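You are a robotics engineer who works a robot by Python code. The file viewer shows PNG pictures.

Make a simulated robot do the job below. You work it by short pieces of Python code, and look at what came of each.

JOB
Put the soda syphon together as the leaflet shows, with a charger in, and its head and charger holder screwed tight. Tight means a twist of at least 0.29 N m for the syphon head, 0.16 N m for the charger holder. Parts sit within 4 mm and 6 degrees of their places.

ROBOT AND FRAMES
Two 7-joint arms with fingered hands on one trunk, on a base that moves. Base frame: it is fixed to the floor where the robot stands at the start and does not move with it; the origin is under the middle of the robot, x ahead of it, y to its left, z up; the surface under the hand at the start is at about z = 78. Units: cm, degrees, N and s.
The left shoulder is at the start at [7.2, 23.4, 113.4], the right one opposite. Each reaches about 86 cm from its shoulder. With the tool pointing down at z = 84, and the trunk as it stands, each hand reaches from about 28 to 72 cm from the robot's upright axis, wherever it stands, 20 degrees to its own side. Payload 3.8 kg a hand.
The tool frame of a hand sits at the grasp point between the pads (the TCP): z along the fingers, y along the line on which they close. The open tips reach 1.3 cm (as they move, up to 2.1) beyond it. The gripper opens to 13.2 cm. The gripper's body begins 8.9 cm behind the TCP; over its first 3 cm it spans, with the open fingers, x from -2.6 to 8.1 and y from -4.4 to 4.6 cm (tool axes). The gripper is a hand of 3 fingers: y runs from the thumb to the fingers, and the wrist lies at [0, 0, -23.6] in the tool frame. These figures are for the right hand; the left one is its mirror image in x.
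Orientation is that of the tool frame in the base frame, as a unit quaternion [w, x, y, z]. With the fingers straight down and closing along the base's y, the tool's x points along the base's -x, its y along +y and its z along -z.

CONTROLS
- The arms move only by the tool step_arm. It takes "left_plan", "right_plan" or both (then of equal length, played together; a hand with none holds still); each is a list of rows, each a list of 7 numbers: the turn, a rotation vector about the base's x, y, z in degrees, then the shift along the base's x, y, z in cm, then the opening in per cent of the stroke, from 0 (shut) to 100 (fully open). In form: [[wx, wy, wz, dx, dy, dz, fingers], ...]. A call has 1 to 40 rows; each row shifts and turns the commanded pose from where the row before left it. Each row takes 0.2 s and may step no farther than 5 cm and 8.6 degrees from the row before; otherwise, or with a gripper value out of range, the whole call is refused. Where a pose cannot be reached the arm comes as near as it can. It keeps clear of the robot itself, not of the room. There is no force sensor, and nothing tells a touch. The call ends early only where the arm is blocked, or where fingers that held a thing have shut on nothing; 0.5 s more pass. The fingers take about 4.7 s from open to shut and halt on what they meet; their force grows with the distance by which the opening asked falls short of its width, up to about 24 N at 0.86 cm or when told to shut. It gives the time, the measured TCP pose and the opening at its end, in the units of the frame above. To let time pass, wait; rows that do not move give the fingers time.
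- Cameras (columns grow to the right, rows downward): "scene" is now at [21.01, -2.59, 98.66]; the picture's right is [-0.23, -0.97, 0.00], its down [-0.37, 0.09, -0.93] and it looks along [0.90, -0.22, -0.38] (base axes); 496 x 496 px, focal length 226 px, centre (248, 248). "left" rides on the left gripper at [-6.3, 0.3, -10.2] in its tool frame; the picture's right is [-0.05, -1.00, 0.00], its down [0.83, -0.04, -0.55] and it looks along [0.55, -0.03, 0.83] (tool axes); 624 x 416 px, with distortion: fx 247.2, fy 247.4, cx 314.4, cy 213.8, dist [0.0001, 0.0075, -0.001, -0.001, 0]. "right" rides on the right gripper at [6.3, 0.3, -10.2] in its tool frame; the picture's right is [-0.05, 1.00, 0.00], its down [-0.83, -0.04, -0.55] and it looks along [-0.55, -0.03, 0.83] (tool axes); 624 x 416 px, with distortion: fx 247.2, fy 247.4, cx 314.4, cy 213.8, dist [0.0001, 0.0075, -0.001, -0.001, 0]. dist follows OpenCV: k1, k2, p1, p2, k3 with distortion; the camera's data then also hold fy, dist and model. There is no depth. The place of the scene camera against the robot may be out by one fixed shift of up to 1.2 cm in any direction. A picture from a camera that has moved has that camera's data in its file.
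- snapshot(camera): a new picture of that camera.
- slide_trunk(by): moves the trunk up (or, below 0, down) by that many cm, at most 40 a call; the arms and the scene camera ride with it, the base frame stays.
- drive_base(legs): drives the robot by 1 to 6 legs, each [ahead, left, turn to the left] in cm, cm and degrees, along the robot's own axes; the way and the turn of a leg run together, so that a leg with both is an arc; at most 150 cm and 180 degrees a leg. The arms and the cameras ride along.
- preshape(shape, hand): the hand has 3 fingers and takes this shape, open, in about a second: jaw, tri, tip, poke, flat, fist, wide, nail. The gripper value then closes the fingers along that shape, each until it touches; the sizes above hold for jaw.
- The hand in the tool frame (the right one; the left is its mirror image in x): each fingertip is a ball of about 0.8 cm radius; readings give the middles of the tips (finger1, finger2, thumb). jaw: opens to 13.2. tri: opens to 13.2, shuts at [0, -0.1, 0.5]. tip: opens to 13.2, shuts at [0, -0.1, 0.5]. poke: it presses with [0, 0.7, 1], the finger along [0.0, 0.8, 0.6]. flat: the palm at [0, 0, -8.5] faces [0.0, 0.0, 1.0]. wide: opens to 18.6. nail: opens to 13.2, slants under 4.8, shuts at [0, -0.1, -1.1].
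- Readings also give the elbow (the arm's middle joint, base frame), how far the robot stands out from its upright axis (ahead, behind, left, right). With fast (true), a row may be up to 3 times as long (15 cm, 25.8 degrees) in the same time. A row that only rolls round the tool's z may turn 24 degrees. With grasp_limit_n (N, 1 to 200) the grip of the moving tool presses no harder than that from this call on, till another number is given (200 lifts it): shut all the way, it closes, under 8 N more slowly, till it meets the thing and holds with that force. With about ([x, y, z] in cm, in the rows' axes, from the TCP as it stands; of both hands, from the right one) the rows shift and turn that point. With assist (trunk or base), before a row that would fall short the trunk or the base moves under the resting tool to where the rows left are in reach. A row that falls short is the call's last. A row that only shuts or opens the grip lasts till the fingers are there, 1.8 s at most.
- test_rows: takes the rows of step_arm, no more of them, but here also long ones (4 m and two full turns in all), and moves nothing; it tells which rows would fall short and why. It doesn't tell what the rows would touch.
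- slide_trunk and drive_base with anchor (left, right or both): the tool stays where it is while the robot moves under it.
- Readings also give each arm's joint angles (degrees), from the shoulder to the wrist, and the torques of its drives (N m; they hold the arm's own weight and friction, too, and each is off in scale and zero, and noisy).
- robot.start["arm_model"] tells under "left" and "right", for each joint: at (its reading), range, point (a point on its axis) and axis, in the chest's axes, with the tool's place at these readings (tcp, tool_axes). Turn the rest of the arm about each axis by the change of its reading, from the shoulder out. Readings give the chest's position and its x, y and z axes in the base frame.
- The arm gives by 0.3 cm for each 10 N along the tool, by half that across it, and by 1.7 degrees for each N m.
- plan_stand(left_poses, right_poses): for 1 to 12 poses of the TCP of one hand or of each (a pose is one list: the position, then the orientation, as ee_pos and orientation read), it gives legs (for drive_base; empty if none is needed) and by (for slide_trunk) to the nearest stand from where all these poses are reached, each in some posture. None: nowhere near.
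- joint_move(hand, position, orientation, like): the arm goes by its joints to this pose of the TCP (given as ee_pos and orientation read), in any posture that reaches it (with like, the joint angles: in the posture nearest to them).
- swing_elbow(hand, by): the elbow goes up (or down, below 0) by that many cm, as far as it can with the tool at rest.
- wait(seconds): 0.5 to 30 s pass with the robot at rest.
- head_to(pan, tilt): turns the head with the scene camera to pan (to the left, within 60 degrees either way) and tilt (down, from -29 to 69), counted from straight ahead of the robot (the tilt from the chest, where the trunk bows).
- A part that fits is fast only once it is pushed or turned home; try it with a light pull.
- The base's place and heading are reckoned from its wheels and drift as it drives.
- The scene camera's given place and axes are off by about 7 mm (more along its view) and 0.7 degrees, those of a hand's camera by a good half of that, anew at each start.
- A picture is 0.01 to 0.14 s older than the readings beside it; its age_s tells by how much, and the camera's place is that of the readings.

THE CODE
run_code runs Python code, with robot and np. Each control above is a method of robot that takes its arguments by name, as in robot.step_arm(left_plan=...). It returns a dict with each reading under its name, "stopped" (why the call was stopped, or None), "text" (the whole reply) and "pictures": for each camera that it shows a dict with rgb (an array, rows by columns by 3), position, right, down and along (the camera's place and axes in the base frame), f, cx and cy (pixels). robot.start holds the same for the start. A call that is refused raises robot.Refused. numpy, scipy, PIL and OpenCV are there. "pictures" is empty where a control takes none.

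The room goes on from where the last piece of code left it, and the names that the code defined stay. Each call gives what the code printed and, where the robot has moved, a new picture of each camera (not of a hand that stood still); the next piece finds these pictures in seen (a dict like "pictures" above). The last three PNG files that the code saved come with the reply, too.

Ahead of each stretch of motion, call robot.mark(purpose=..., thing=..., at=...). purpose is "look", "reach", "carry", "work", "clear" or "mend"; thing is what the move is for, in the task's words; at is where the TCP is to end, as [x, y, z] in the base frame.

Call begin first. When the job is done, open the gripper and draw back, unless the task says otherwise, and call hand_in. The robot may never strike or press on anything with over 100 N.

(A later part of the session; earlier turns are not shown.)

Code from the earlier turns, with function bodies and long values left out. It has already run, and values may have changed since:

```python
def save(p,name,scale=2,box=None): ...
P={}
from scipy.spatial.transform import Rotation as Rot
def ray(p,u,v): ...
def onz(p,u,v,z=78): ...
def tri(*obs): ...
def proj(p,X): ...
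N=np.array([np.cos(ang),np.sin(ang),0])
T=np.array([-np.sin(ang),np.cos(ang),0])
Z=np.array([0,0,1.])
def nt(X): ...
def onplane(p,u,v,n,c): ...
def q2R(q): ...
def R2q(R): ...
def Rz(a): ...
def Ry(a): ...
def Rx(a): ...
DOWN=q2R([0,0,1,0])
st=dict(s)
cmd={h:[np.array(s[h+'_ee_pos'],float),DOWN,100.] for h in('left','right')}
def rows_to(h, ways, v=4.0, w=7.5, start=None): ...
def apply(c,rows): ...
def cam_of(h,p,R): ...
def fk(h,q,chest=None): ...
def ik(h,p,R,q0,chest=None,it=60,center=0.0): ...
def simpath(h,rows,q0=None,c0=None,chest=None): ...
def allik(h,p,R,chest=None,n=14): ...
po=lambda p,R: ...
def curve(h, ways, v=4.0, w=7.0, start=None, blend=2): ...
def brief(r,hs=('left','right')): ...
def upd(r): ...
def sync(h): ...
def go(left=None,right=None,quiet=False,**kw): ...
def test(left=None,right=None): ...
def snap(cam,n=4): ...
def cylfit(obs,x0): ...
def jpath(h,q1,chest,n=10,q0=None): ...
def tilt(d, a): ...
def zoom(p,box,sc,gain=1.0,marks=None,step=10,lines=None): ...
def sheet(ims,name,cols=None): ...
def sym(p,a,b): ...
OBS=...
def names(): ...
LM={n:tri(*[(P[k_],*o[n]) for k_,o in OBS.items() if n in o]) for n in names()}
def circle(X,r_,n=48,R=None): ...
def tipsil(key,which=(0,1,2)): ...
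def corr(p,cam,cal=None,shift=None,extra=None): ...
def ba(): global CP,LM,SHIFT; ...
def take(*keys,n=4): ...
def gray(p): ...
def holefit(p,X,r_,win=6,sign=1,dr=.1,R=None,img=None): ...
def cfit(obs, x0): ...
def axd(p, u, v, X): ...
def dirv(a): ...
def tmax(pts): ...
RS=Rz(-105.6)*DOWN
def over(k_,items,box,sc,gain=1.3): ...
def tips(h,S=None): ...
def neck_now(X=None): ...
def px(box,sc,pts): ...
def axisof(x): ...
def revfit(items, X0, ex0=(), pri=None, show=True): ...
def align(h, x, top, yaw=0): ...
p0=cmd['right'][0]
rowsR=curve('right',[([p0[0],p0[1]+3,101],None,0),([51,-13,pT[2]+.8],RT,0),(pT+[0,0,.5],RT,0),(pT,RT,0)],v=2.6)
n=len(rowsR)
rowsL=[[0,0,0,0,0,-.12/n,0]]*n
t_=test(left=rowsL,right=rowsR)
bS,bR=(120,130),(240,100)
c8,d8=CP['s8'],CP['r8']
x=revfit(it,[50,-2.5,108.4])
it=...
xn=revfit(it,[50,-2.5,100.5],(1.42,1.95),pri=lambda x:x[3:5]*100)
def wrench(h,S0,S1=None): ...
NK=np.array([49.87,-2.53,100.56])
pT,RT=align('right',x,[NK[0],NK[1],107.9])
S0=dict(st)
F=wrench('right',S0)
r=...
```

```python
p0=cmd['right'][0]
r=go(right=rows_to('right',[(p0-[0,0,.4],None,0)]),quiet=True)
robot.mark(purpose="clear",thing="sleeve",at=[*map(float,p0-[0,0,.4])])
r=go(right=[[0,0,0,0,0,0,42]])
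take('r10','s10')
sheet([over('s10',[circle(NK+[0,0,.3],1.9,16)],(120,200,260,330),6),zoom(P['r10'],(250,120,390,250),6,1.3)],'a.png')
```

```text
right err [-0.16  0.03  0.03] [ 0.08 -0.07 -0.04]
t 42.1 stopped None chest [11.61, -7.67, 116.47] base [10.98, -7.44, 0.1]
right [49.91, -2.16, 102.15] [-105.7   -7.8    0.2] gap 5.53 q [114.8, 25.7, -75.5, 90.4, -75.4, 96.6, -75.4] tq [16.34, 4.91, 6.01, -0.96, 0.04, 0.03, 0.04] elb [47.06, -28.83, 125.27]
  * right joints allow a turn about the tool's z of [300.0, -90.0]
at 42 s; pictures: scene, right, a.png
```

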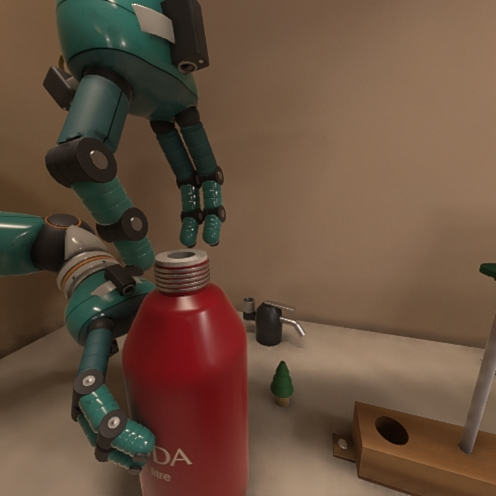

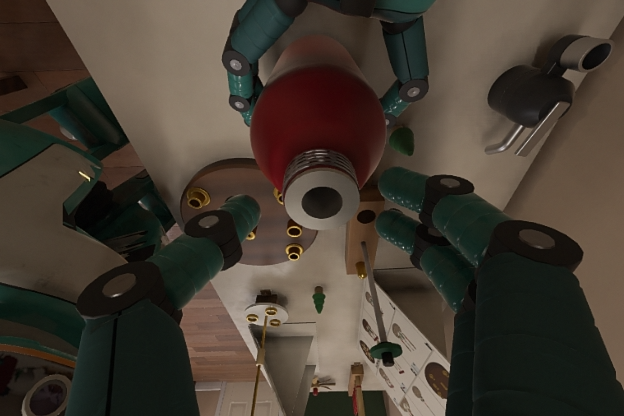

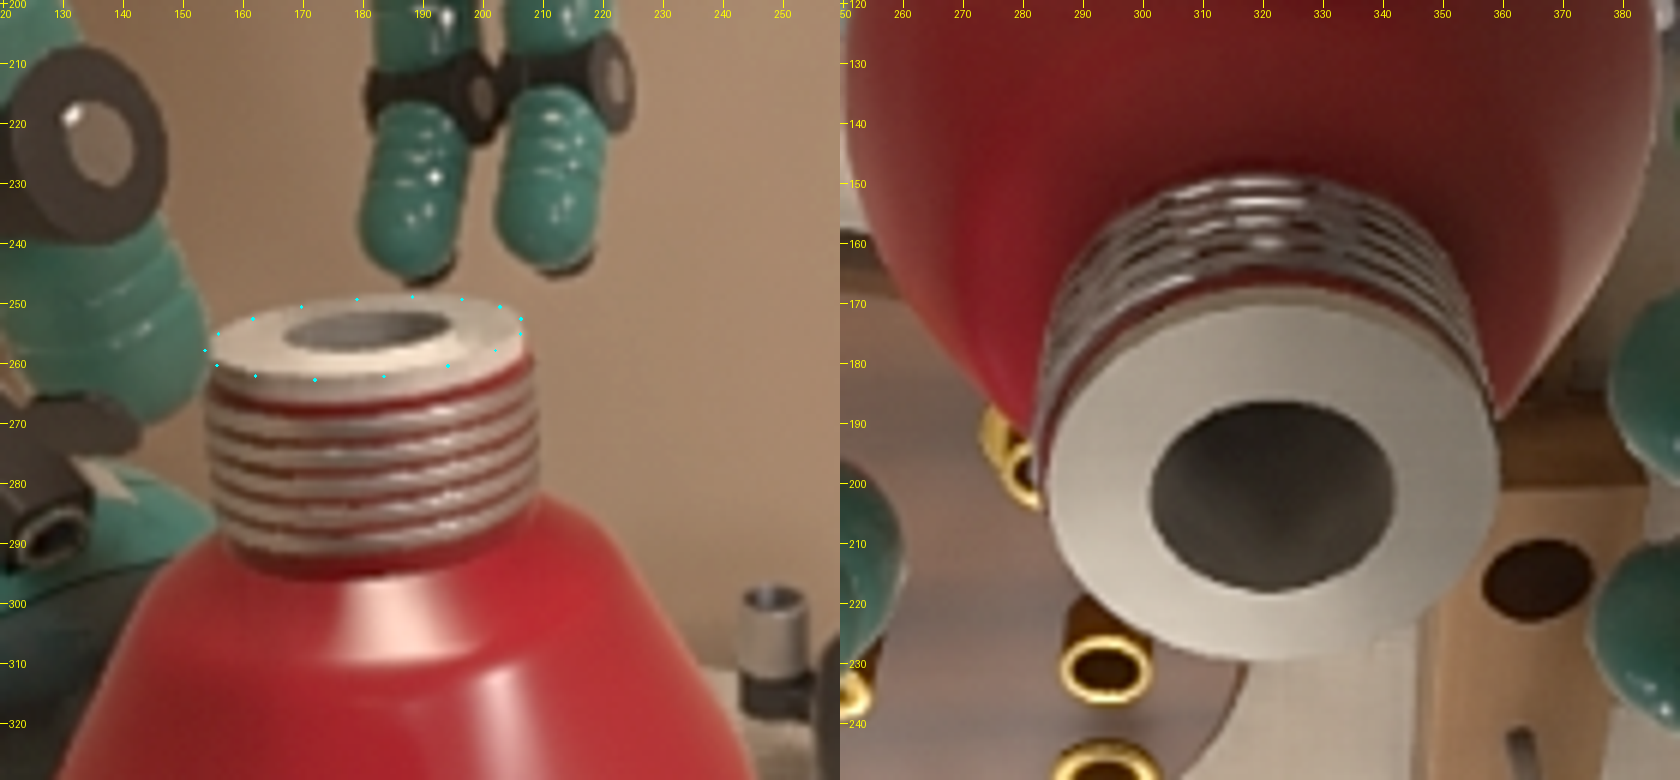

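```python
print('sleeve seated',tri((CP['r10'],*holefit(CP['r10'],NK+[0,0,.3],1.04)),(CP['s10'],*holefit(CP['s10'],NK+[0,0,.3],1.04))))
cmd['right'][0]=cmd['right'][0]+[-.16,.05,-.07]
TB=np.array([50.2,-27.53,99.17]); pG=TB+[0,0,.48]-0.1*N; p0=cmd['right'][0]
rowsR=curve('right',[(p0+[0,-1.5,2.2],None,44),(pG+4*T+[0,0,4],RS,46),(pG+[0,0,1.5],RS,46),(pG,RS,44)],v=2.5,w=3)
t_=test(right=rowsR); print(t_)
if t_.startswith('every'):
    robot.mark(purpose="reach",thing="riser tube",at=[*map(float,pG)])
    r=go(right=rowsR); take('r11','s11','l11')
    sheet([over('s11',[tips('right'),circle(TB+[0,0,.25],1.87,16)],(396,200,496,330),6),over('r11',[tips('right'),circle(TB+[0,0,.25],1.87,16),circle(TB+[0,0,1.57],.6,12)],(220,140,420,270),6)],'a.png')
```

```text
sleeve seated (array([ 50.05,  -2.5 , 100.9 ]), [0.05, 0.05])
every row is in reach
right fingertips at the last pose, as now bent (base frame): [[53.8, -27.3, 99.2], [53.2, -29.6, 99.2], [46.5, -26.5, 99.3]]
right err [ 0.15 -0.02  0.02] [-0.02 -0.16 -0.09]
t 45.3 stopped None chest [11.46, -7.59, 116.35] base [10.98, -7.43, 0.1]
right [50.25, -27.52, 99.67] [-105.7    0.     0.2] gap 5.82 q [96.9, 73.9, -70.4, 122.6, -79.0, 88.4, -94.0] tq [12.82, 3.68, 5.65, -1.05, 0.05, -0.05, 0.05] elb [37.54, -54.72, 123.58]
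  * right joints allow a turn about the tool's z of [270.0, -80.0]
at 45 s; pictures: scene, right
```

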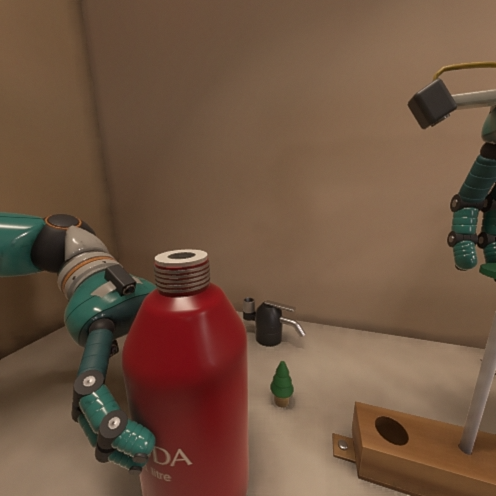

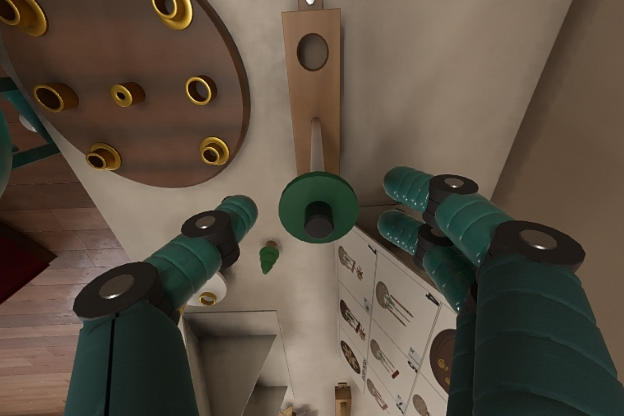

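```python
sheet([over('s11',[tips('right'),circle(TB+[0,0,.25],1.87,16)],(396,200,496,330),6),over('r11',[tips('right'),circle(TB+[0,0,.25],1.87,16),circle(TB+[0,0,1.57],.6,12)],(260,140,400,270),6)],'t1.png')
over('l11',[tips('right'),circle(TB+[0,0,.25],1.87,16)],(340,200,480,330),6,2).save('t2.png')
```

```text
at 45 s; pictures: t1.png, t2.png
```

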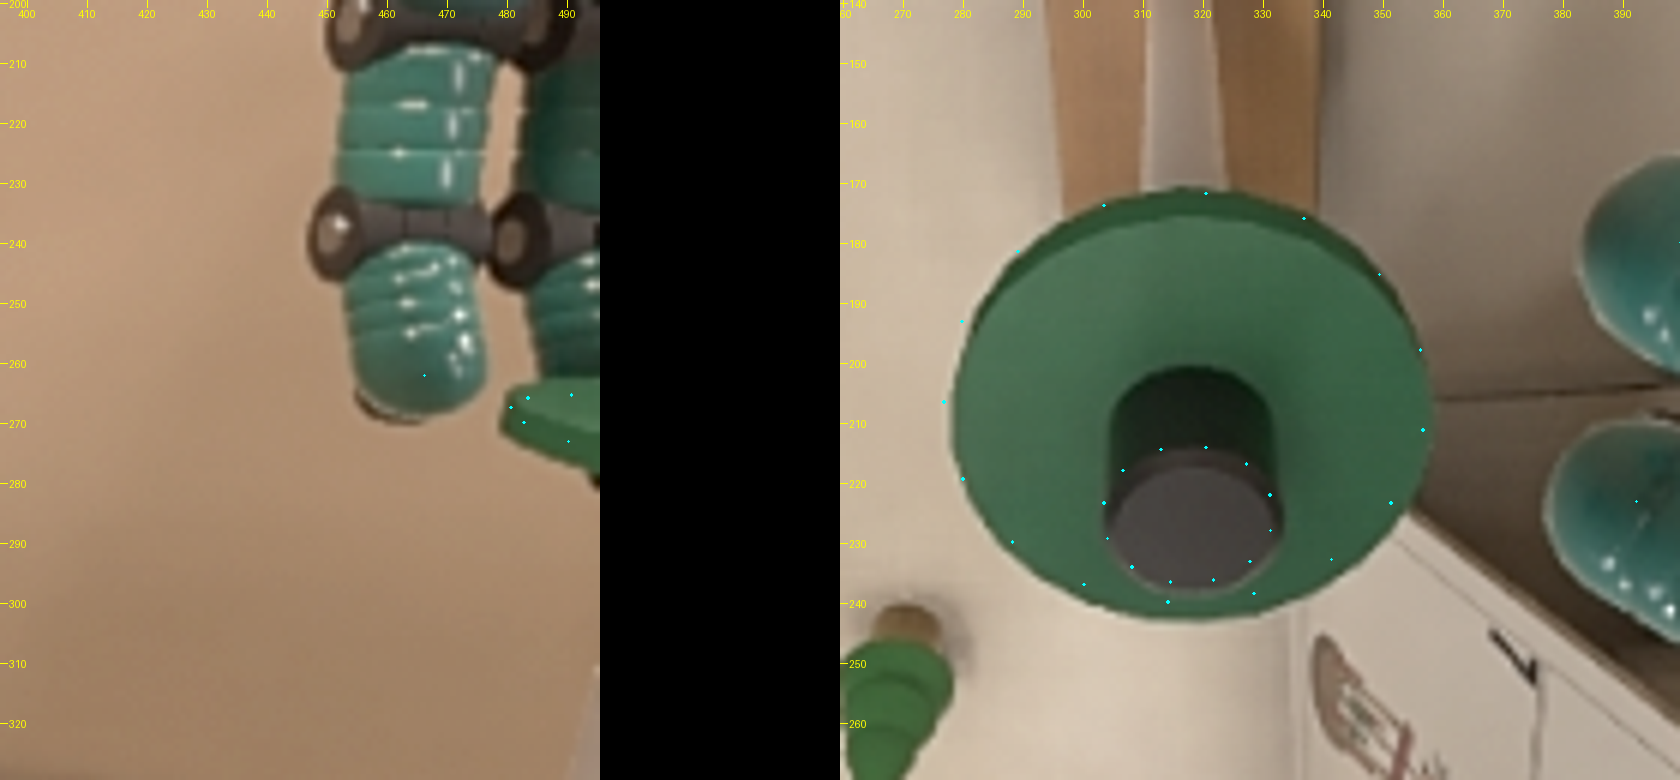

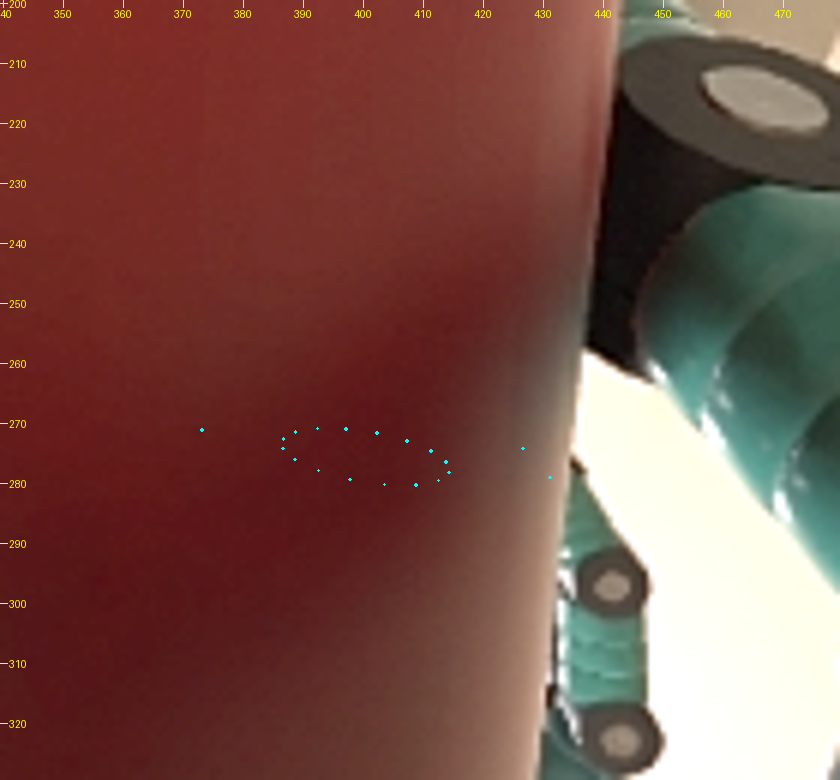

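```python
pG=cmd['right'][0]-0.15*T
r=go(right=rows_to('right',[(pG,RS,38)])+[[0,0,0,0,0,0,0]],grasp_limit_n=12); print(r['right_fingertips'])
take('r12',n=2)
if 2.4<r['right_finger_gap']<4:
    robot.mark(purpose="carry",thing="riser tube",at=[*map(float,pG+[0,0,9])])
    r=go(right=curve('right',[(pG+[0,0,4],None,0)],v=0.8,blend=0)+rows_to('right',[(pG+[0,0,5]+T*1,None,0)],v=1.3)); print(r['right_fingertips'])
take('r13','s13')
sheet([zoom(P['s13'],(396,280,496,470),4),zoom(P['r12'],(230,70,410,260),4,1.3),zoom(P['r13'],(230,70,410,260),4,1.3)],'t3.png')
```

```text
right err [0.23 0.03 0.05] [-0.02 -0.16 -0.09]
t 47.6 stopped None chest [11.46, -7.59, 116.35] base [10.98, -7.43, 0.1]
right [50.29, -27.62, 99.7] [-105.7    0.     0.2] gap 3.06 q [96.9, 74.1, -70.3, 122.7, -79.0, 88.4, -94.1] tq [12.77, 3.74, 5.75, -0.93, 0.01, -0.09, 0.07] elb [37.21, -54.73, 123.54]
  * right joints allow a turn about the tool's z of [270.0, -80.0]
[[1.24, 2.28, 0.47], [-1.24, 2.14, 0.48], [0.03, -2.44, 0.4]]
right err [ 0.03 -0.02  0.12] [-0.11 -0.23 -0.09]
t 49.8 stopped None chest [11.45, -7.58, 116.35] base [10.98, -7.43, 0.1]
right [50.36, -26.7, 108.77] [-105.7   -0.     0.3] gap 2.99 q [106.8, 73.1, -65.9, 116.3, -68.6, 97.8, -94.9] tq [13.33, 2.33, 5.61, -1.92, 0.02, -0.06, 0.04] elb [37.29, -52.84, 127.54]
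  * right joints allow a turn about the tool's z of [270.0, -80.0]
[[1.24, 2.28, 0.47], [-1.18, 2.08, 0.44], [0.03, -2.44, 0.4]]
at 50 s; pictures: scene, right
```

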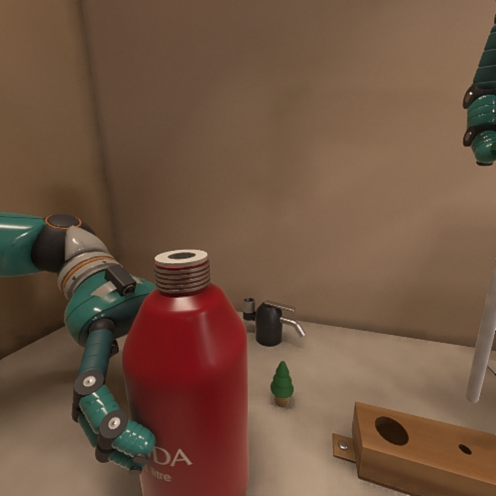

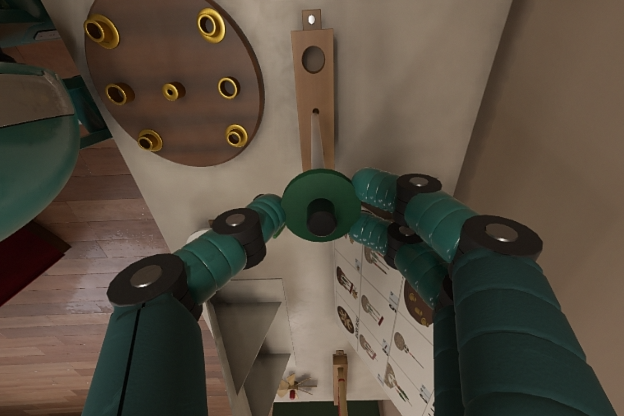

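```python
sheet([zoom(P['s13'],(436,330,496,430),8),zoom(P['r13'],(285,90,345,190),8,1.3)],'t4.png')
tip=tri((CP['s13'],473,400),(CP['r13'],315.7,116)); print(tip)
print(onz(CP['r13'],321.5,207.5,108.55))
```

```text
(array([ 50.28, -26.95,  87.7 ]), [0.1, 0.1])
[ 50.55 -26.55 108.55]
at 50 s; pictures: t4.png
```

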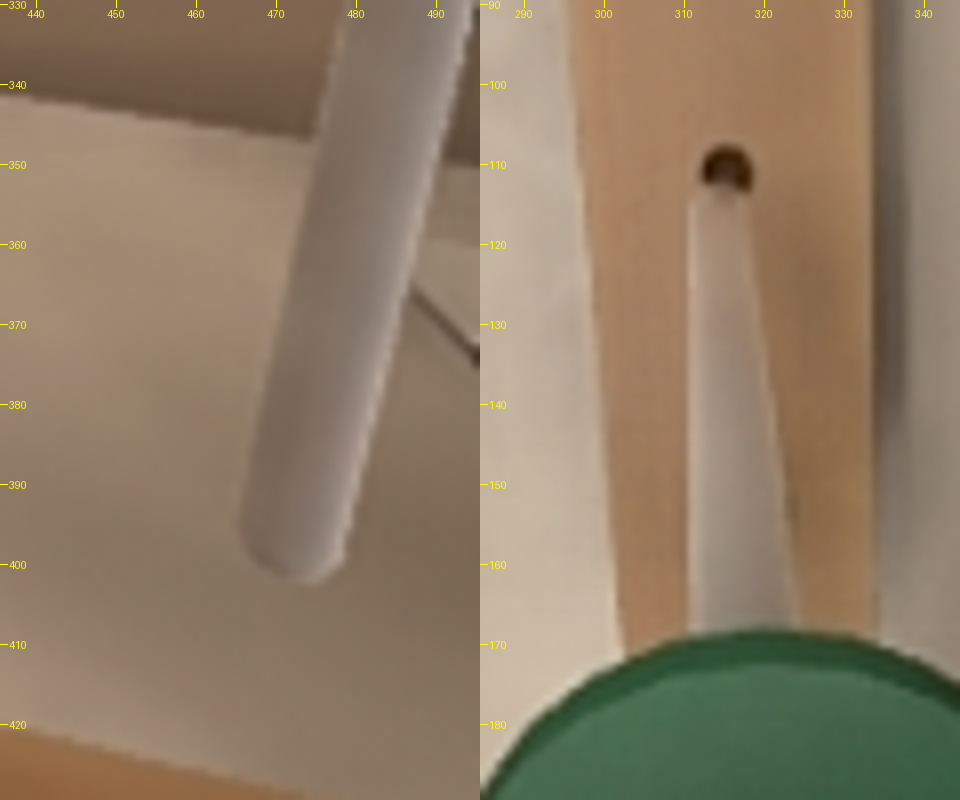

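```python
NK=np.array([49.97,-2.52,100.58])
pT=np.array([49.95,-2.45,122.5])
rowsR=curve('right',[([51.5,-21,119.5],None,0),([51,-12,123],None,0),(pT+[0,-1,.4],None,0),(pT,None,0)],v=2.3,blend=3)
t_=test(right=rowsR); print(t_)
if t_.startswith('every'):
    robot.mark(purpose="carry",thing="riser tube",at=[*map(float,pT)])
    r=go(right=rowsR); take('r14','s14',n=2)
    sheet([zoom(P['s14'],(130,160,230,280),8),zoom(P['r14'],(275,75,355,195),8,1.3)],'t5.png')
```

```text
every row is in reach
right fingertips at the last pose, as now bent (base frame): [[52.5, -1.9, 122.0], [51.6, -4.2, 122.0], [47.6, -1.8, 122.1]]
right err [-0.04 -0.07  0.19] [-0.11 -0.23 -0.09]
t 53.6 stopped None chest [11.54, -7.67, 116.27] base [10.98, -7.43, 0.1]
right [49.91, -2.52, 122.69] [-105.7   -0.     0.3] gap 3.02 q [136.8, 33.5, -73.9, 76.5, -56.4, 103.5, -86.1] tq [15.37, 5.61, 4.93, -2.2, 0.02, -0.15, 0.09] elb [41.76, -29.84, 137.62]
  * right joints allow a turn about the tool's z of [290.0, -90.0]
at 54 s; pictures: scene, right, t5.png
```

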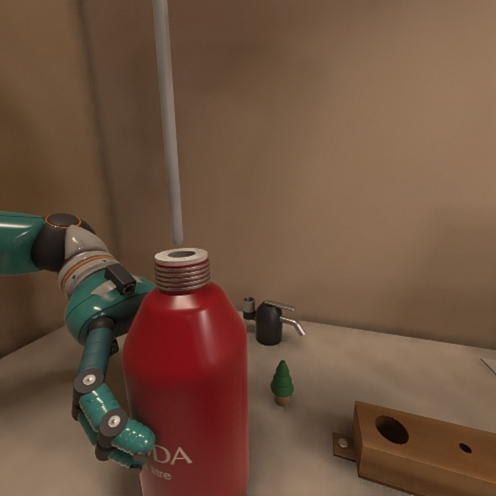

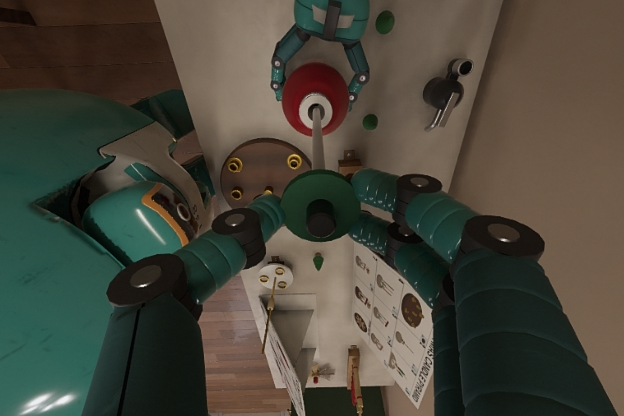

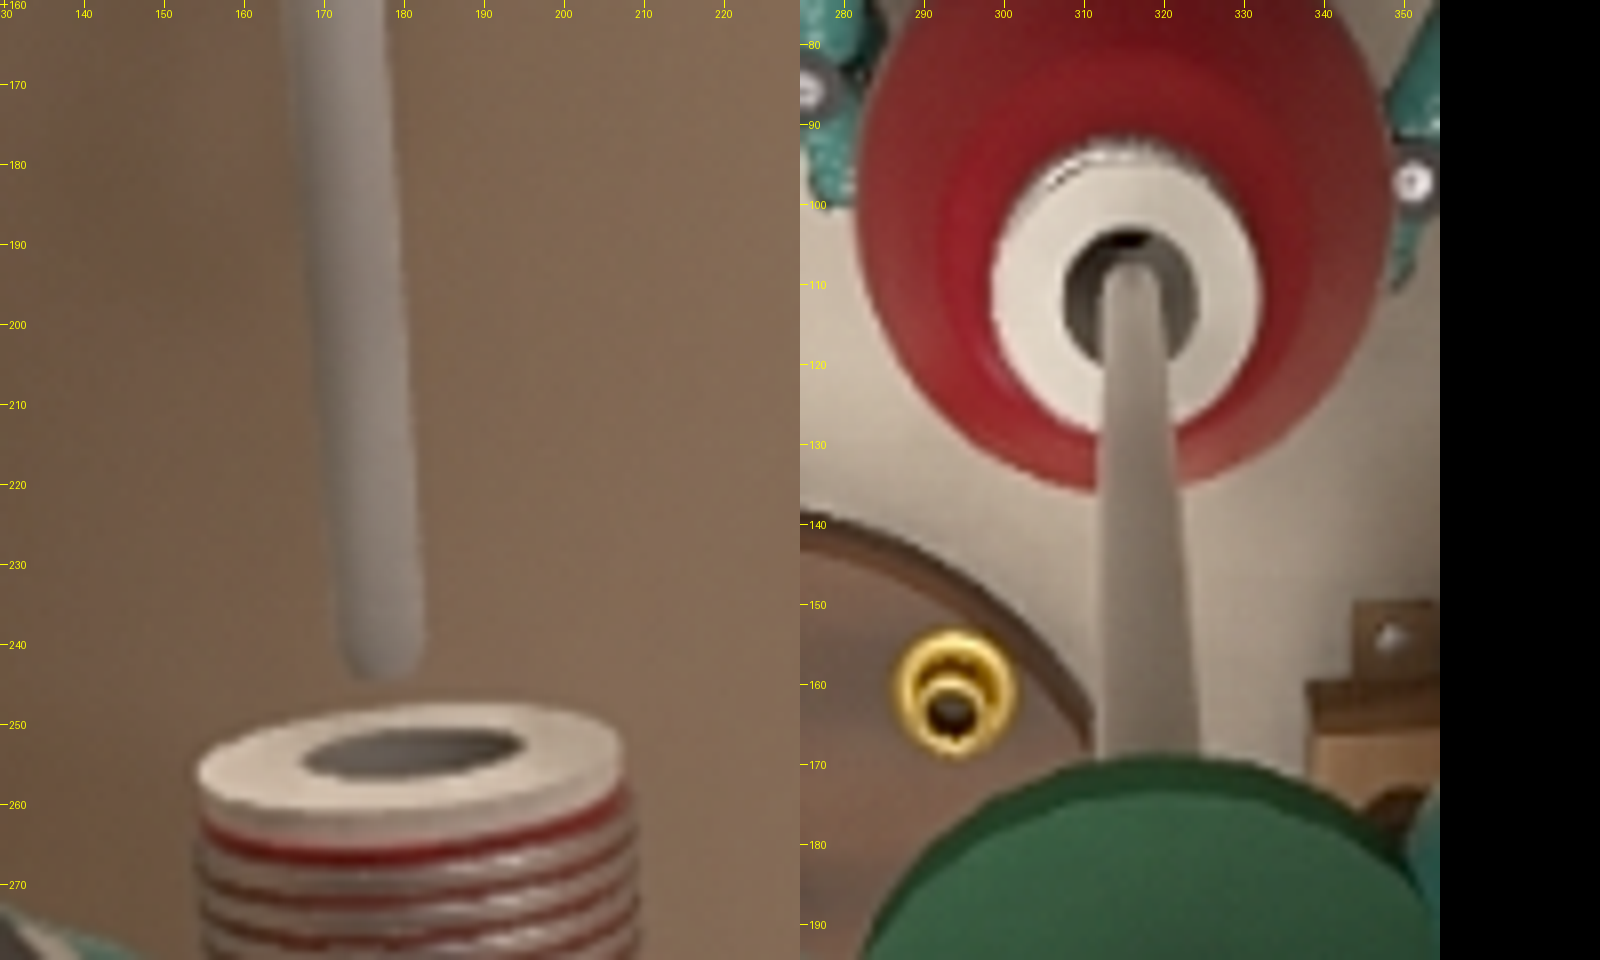

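```python
c_,d_=CP['s14'],CP['r14']
tip=tri((c_,177.2,244),(d_,316,110.3)); hole=tri((c_,181,253.6),(d_,315.7,112)); print(tip,hole,onz(d_,321,208,122.4))
S0=dict(st); pT=np.array([49.85,-2.62,103.0])
robot.mark(purpose="carry",thing="riser tube",at=[49.85,-2.6,101.9])
r=go(right=curve('right',[([49.93,-2.65,121],None,0)],v=0.7,blend=0)+curve('right',[(pT,None,0)],v=1.6,start=[np.array([49.93,-2.65,121]),RS,0])); print(wrench('right',S0))
take('r15','s15',n=2)
sheet([zoom(P['s15'],(130,180,230,290),8),zoom(P['r15'],(265,140,375,250),8,1.3)],'t6.png')
```

```text
(array([ 50.05,  -2.23, 101.6 ]), [0.01, 0.01]) (array([ 49.91,  -2.52, 100.89]), [0.02, 0.02]) [ 50.02  -2.49 122.4 ]
right err [-0.11 -0.18  0.06] [-0.11 -0.23 -0.09]
t 57.3 stopped None chest [11.46, -7.71, 116.38] base [10.98, -7.43, 0.1]
right [49.74, -2.8, 103.06] [-105.7   -0.     0.3] gap 3.03 q [120.5, 33.6, -82.3, 98.3, -70.6, 83.1, -75.9] tq [15.51, 5.34, 5.91, -1.4, -0.03, -0.11, 0.05] elb [45.9, -32.02, 129.42]
  * right joints allow a turn about the tool's z of [300.0, -100.0]
[ 0.02  0.09 -1.25]
at 57 s; pictures: scene, right, t6.png
```

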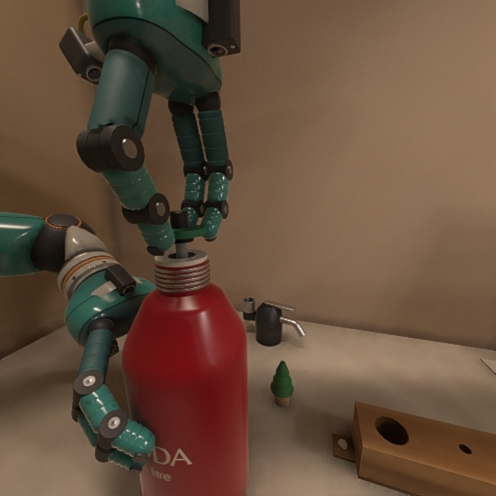

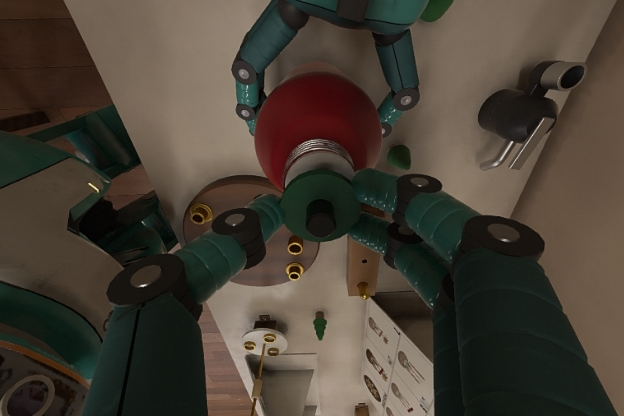

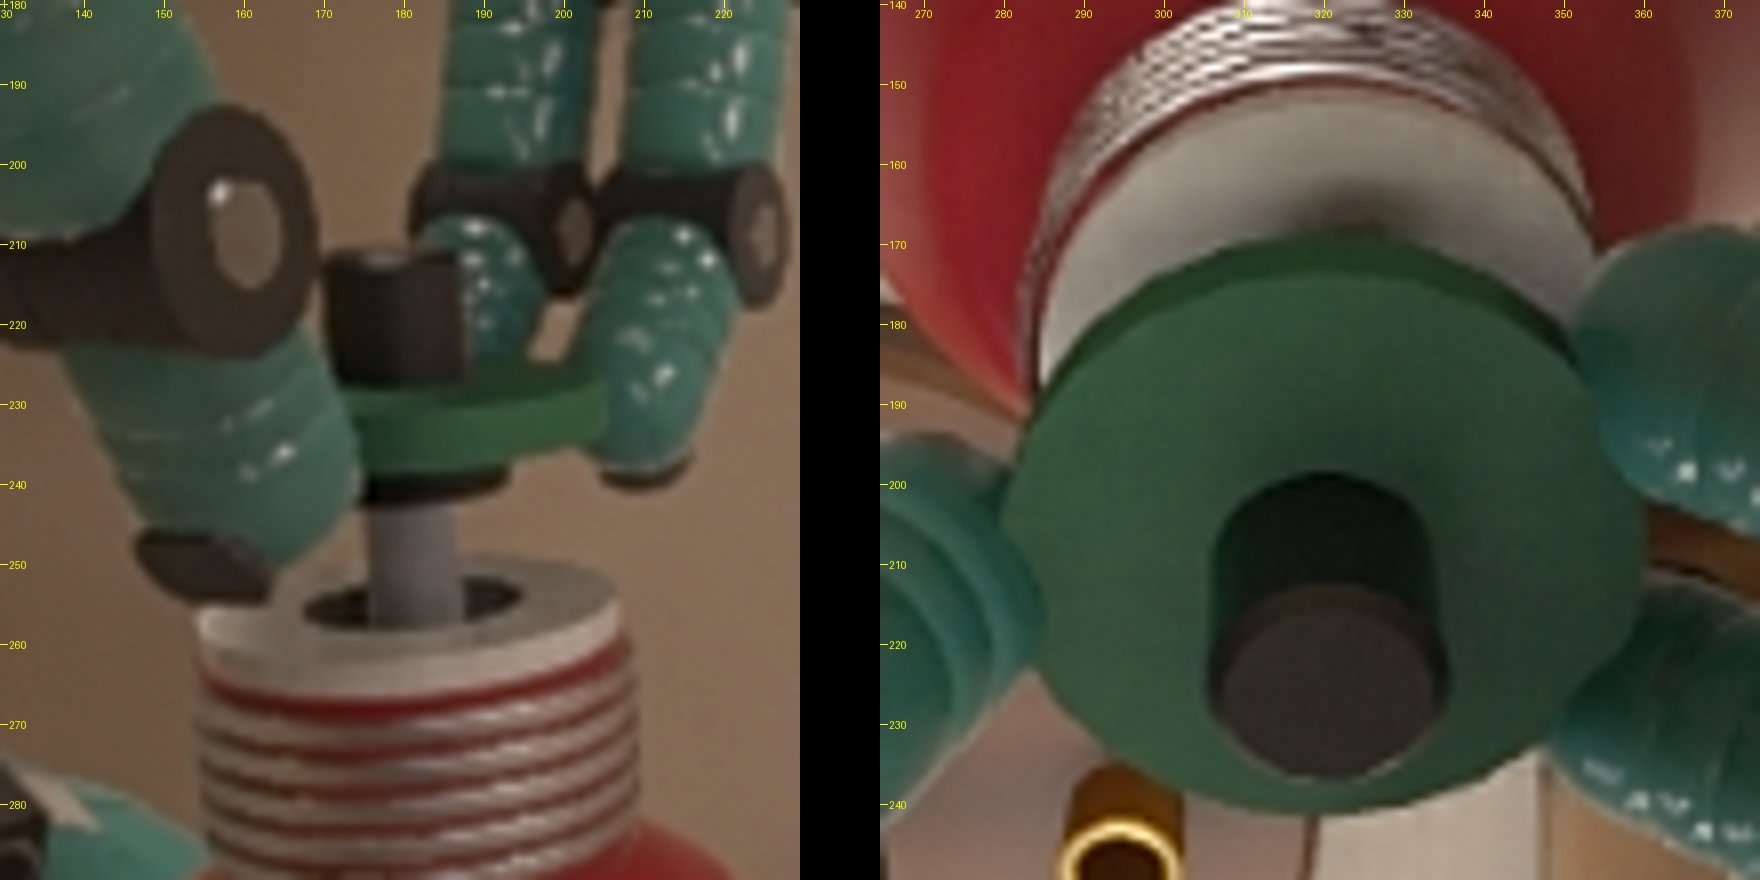

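```python
c_,d_=CP['s15'],CP['r15']; bR=(265-110,140); bS=(130,180)
xd=revfit([(d_,'cir',0,1.9,px(bR,8,[(1000,520),(1325,272),(1648,540),(1325,816)])),(c_,'sil',0,.66,px(bS,8,[(325,300),(465,300)])),(c_,'cir',0,1.9,px(bS,8,[(606,375),(430,401),(530,361)]))],[50,-2.5,102.8],pri=lambda x:x[3:5]*100)
xs=revfit([(d_,'cir',0,1.9,px(bR,8,[(1039,370),(1320,97),(1120,175),(1520,170)])),(c_,'cir',0,1.04,px(bS,8,[(303,612),(522,594),(400,630)]))],[50,-2.5,100.9],pri=lambda x:x[3:5]*100)
d=xs[:3]-xd[:3]; print(d)
d[:2]=np.clip(d[:2],-.2,.2); d[2]+=0.5+0.2
p0=cmd['right'][0]; S0=dict(st)
r=go(right=rows_to('right',[(p0+[d[0],d[1],-.5],None,0),(p0+d,None,0)],v=0.3)); print(wrench('right',S0))
take('s16',n=1)
robot.mark(purpose="clear",thing="riser tube",at=[*map(float,p0+d)])
r=go(right=[[0,0,0,0,0,0,42]])
take('r17','s17',n=2)
sheet([zoom(P['s16'],(130,190,230,300),5),zoom(P['s17'],(130,190,230,300),5),zoom(P['r17'],(265,140,375,250),5,1.3)],'t7.png')
```

```text
top [ 49.87  -2.57 102.97] lean deg [ 0. -0.] extra []
  res [[-0.05, -0.05, -0.06, -0.07], [-0.08, -0.03], [-0.05, -0.11, -0.04], [0.0, -0.0]]
top [ 49.98  -2.47 100.94] lean deg [-0. -0.] extra []
  res [[-0.02, 0.03, 0.03, -0.03], [-0.05, 0.0, 0.03], [-0.0, -0.0]]
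[ 0.11  0.1  -2.03]
right err [-0.03 -0.16  0.07] [-0.11 -0.23 -0.09]
t 58.6 stopped None chest [11.45, -7.7, 116.38] base [10.98, -7.43, 0.1]
right [49.93, -2.68, 101.74] [-105.7   -0.     0.3] gap 3.03 q [119.4, 33.1, -83.0, 98.4, -71.9, 82.1, -75.7] tq [15.74, 4.39, 5.82, -1.36, -0.03, -0.11, 0.06] elb [46.36, -31.99, 128.35]
  * right joints allow a turn about the tool's z of [300.0, -100.0]
[ 0.06 -0.07  0.39]
right err [-0.04 -0.17  0.07] [-0.11 -0.23 -0.09]
t 59.8 stopped None chest [11.45, -7.7, 116.38] base [10.98, -7.43, 0.1]
right [49.92, -2.69, 101.74] [-105.7   -0.     0.3] gap 5.49 q [119.4, 33.1, -83.0, 98.4, -71.9, 82.1, -75.7] tq [16.02, 4.78, 5.85, -1.6, 0.01, -0.05, 0.06] elb [46.36, -31.99, 128.35]
  * right joints allow a turn about the tool's z of [300.0, -100.0]
at 60 s; pictures: scene, right, t7.png
```

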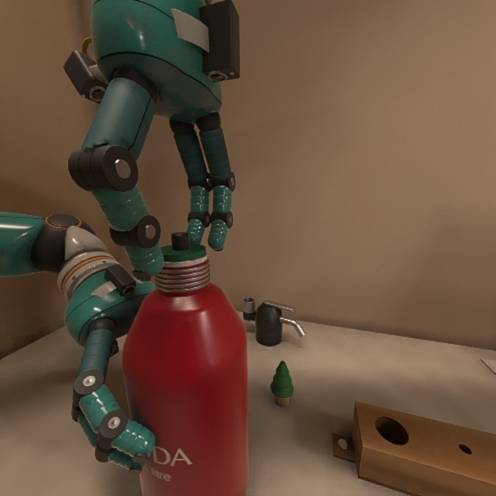

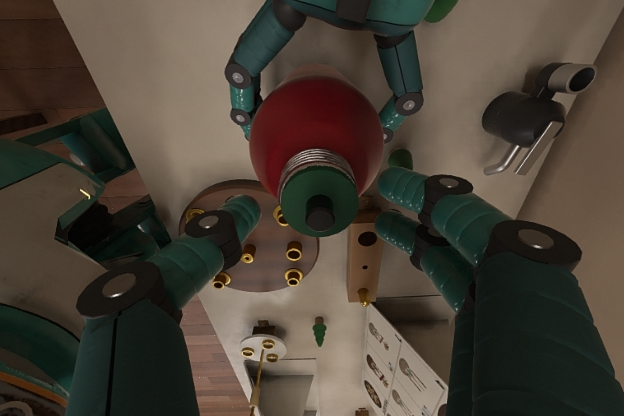

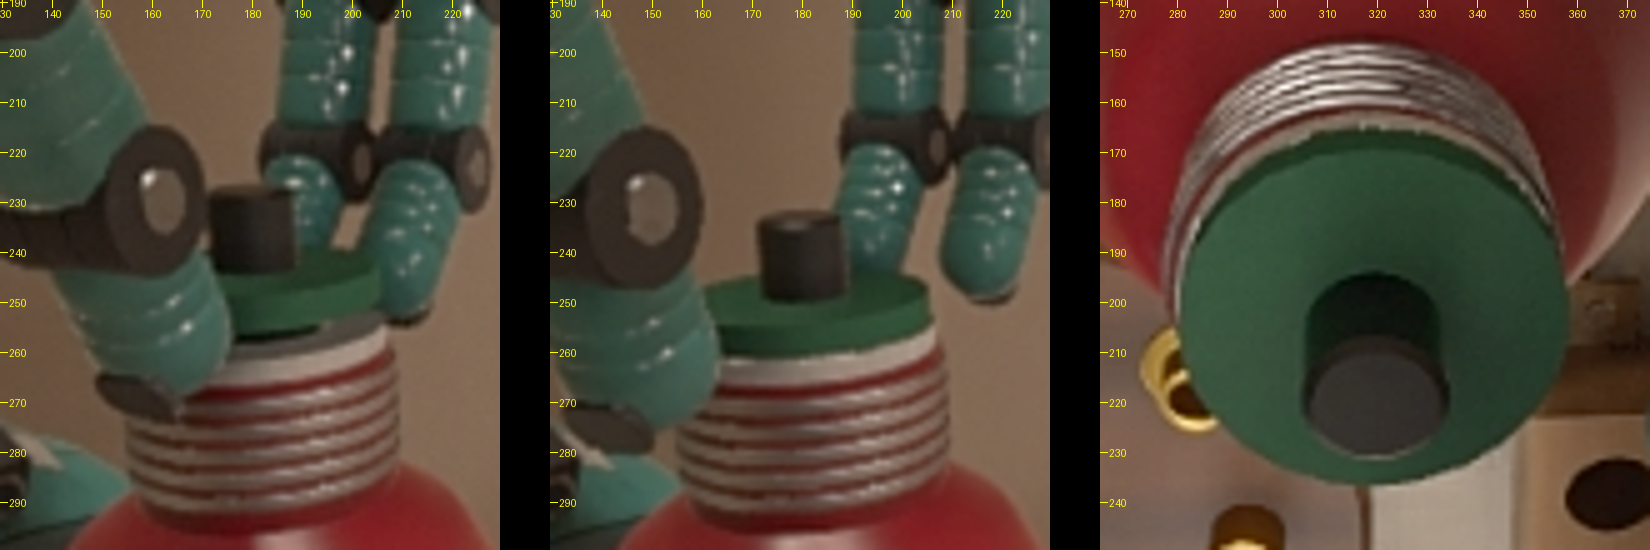

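```python
sheet([zoom(P['s14'],(225,280,315,360),9,1.6),zoom(P['r17'],(470,55,605,185),6,1.8)],'t8.png')
c_,d_,e_=CP['s14'],CP['r17'],CP['l4']
print(cylfit([(c_,255.6,330),(c_,282,330),(e_,383.5,176),(e_,391,189),(e_,420,177),(CP['r2'],560,41.5),(CP['s0'],216.3,238),(CP['s0'],237,240)],[71.7,-10,2.4]))
print('inlet',tri((d_,*holefit(d_,LM['inlet'],.93)),(c_,248.6,298.6),(e_,*OBS['l4']['inlet'])))
```

```text
(array([ 72.39, -10.72,   2.48]), array([ 0.05,  0.06,  0.  , -0.05, -0.04,  0.03, -0.  , -0.05]))
inlet (array([74.54, -6.86, 84.99]), [0.07, 0.04, 0.04])
at 60 s; pictures: t8.png
```

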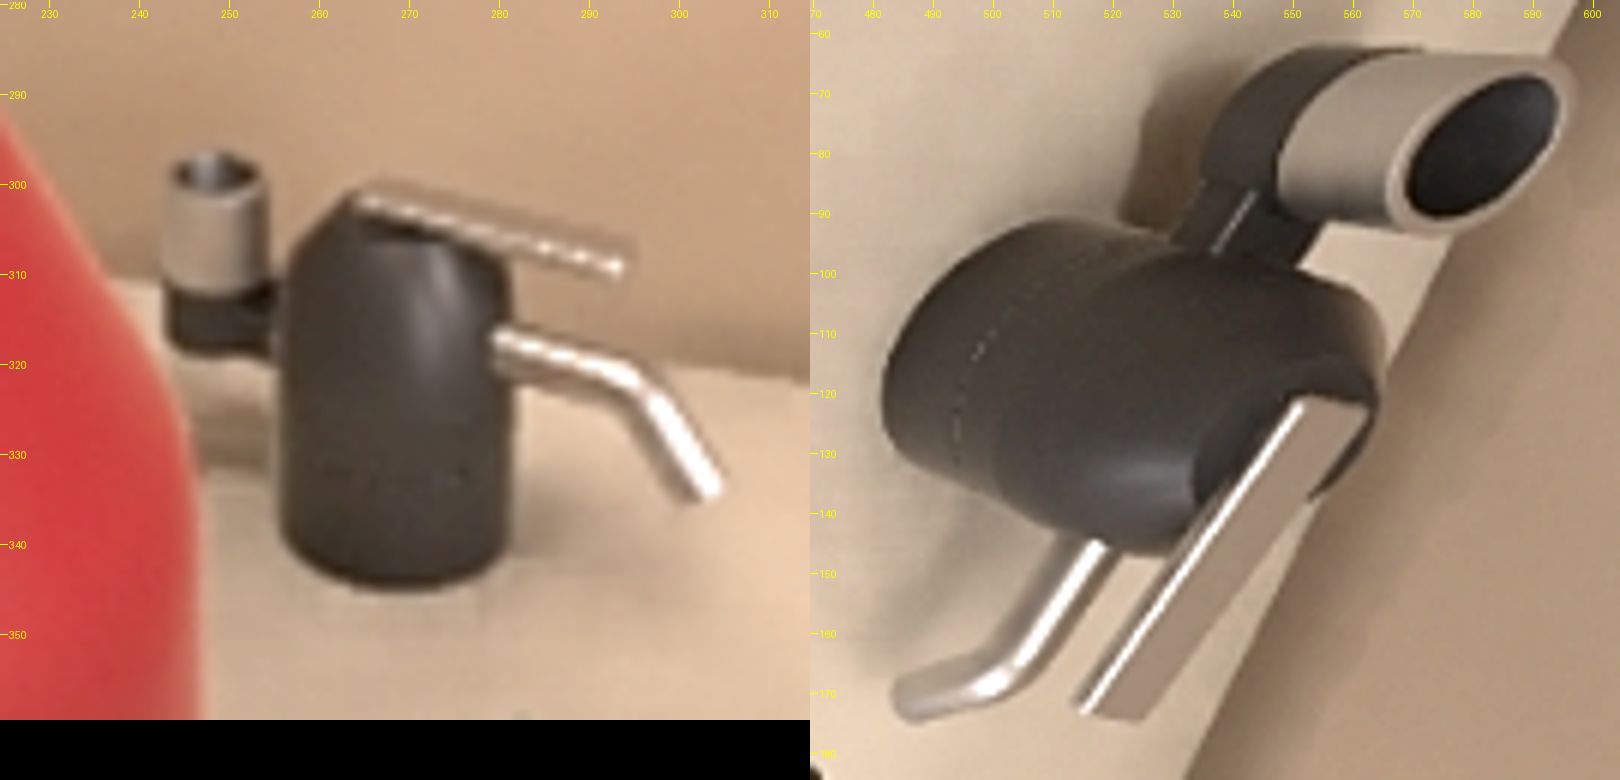

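```python
bR=(470-135,55)
xh=revfit([(d_,'cir',lambda e:e[0],lambda e:e[1],px(bR,6,[(882,395),(920,300),(1000,231),(900,447)])),(d_,'sil',0,lambda e:e[1],px(bR,6,[(1120,229),(1300,270),(960,478),(1070,530)])),(c_,'sil',0,lambda e:e[1],[(255.3,330),(281.7,330)]),(c_,'cir',lambda e:e[0],lambda e:e[1],[(269,345.2)]),(e_,'sil',0,lambda e:e[1],[(383.5,176),(391,189),(420,177)]),(d_,'cir',0,lambda e:e[2],px(bR,6,[(1192,490),(1340,362),(1379,405),(1240,405)]))],[72.4,-10.7,85.3],(7.2,2.48,1.3),pri=lambda x:x[3:5]*100)
print(axd(c_,256.3,309,xh),axd(c_,281,310,xh),'lever end',tri((d_,519.5,173.3),(c_,294.3,308)),'spout end',tri((d_,486,171.5),(c_,302.5,334)))
HD=xh[:3].copy(); az=np.degrees(np.arctan2(-6.87-HD[1],74.55-HD[0])); print(az)
RH=Rz(az+180)*DOWN; pH=np.array([HD[0],HD[1],82.6])-0.08*RH.apply([0,1,0]); p0=cmd['right'][0]
rowsR=curve('right',[(p0+[0,0,4.5],None,50),(p0+[9,-3,4],None,60),(pH+[-3,0,14],RH,66),(pH+[0,0,6],RH,64),(pH+[0,0,2],RH,60)],v=2.2,w=3)
print(test(right=rowsR+rows_to('right',[(pH,RH,55)],start=apply(cmd['right'],rowsR))))
for o in simpath('right',rowsR)[::3]: print(o[0].round(),round(o[1],2),o[2][3].round())
```

```text
top [ 72.34 -10.69  85.29] lean deg [-0. -0.] extra [7.36 2.47 1.32]
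  res [[0.03, 0.01, 0.08, 0.03], [0.0, -0.07, -0.01, -0.0], [0.09, 0.02], [-0.07], [-0.03, -0.09, -0.0], [0.09, -0.04, 0.01, -0.06], [-0.0, -0.01]]
(2.37, 83.96) (-2.25, 83.95) lever end (array([ 69.94, -14.99,  85.56]), [0.02, 0.02]) spout end (array([ 68.9 , -16.44,  81.13]), [0.05, 0.05])
60.02002149719545
every row is in reach
right fingertips at the last pose, as now bent (base frame): [[75.9, -11.4, 82.1], [74.7, -13.5, 82.1], [69.0, -8.9, 82.2]]
[120.  33. -83.  98. -71.  83. -76.] 0.01 [ 46. -32. 129.]
[122.  34. -81.  93. -68.  87. -81.] 0.0 [ 46. -32. 130.]
[119.  34. -82.  82. -70.  89. -91.] 0.0 [ 46. -33. 129.]
[116.  33. -85.  74. -73.  87. -95.] 0.0 [ 47. -33. 127.]
[112.  31. -87.  63. -75.  85. -98.] 0.0 [ 48. -32. 124.]
[ 107.   25.  -89.   51.  -77.   82. -104.] 0.0 [ 48. -30. 120.]
[ 102.   18.  -90.   39.  -78.   78. -110.] 0.0 [ 48. -27. 116.]
at 60 s; pictures: scene
```

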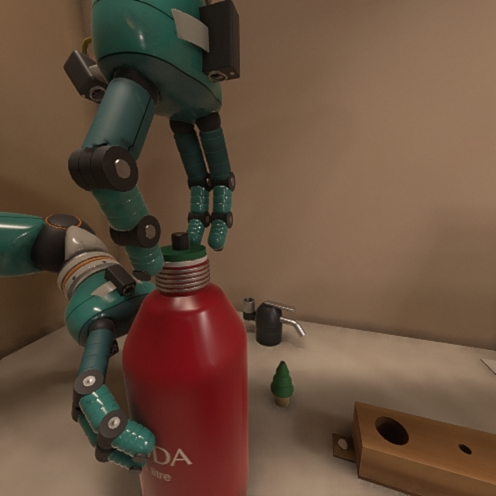

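```python
rowsR=curve('right',[(p0+[0,0,4.8],None,50),(p0+[9,-3,4.3],None,60),(pH+[-3,0,14],RH,64),(pH+[0,0,7],RH,62),(pH+[0,0,4],RH,60)],v=2.2,w=3)
robot.mark(purpose="reach",thing="syphon head",at=[*map(float,pH)])
r=go(right=rowsR); take('r18','s18',n=2)
sheet([over('s18',[tips('right'),circle([*HD[:2],78.05],2.47,12)],(150,220,330,360),5,1.6),over('r18',[tips('right'),circle(HD,1.32,12),circle([*HD[:2],83.7],2.47,16),circle(LM['inlet'],.93,10)],(230,90,410,270),5,1.8)],'t9.png')
```

```text
right err [-0.09 -0.05  0.21] [ 0.1   0.06 -0.02]
t 64.4 stopped None chest [11.45, -7.71, 116.39] base [10.98, -7.44, 0.1]
right [72.18, -10.7, 86.81] [-120.     0.1   -0.1] gap 7.86 q [101.1, 18.3, -88.8, 38.3, -78.9, 78.6, -110.4] tq [21.24, 5.42, 3.47, -0.74, -0.06, -0.15, 0.11] elb [48.3, -27.54, 115.85]
  * right joints allow a turn about the tool's z of [290.0, -60.0]
at 64 s; pictures: scene, right, t9.png
```

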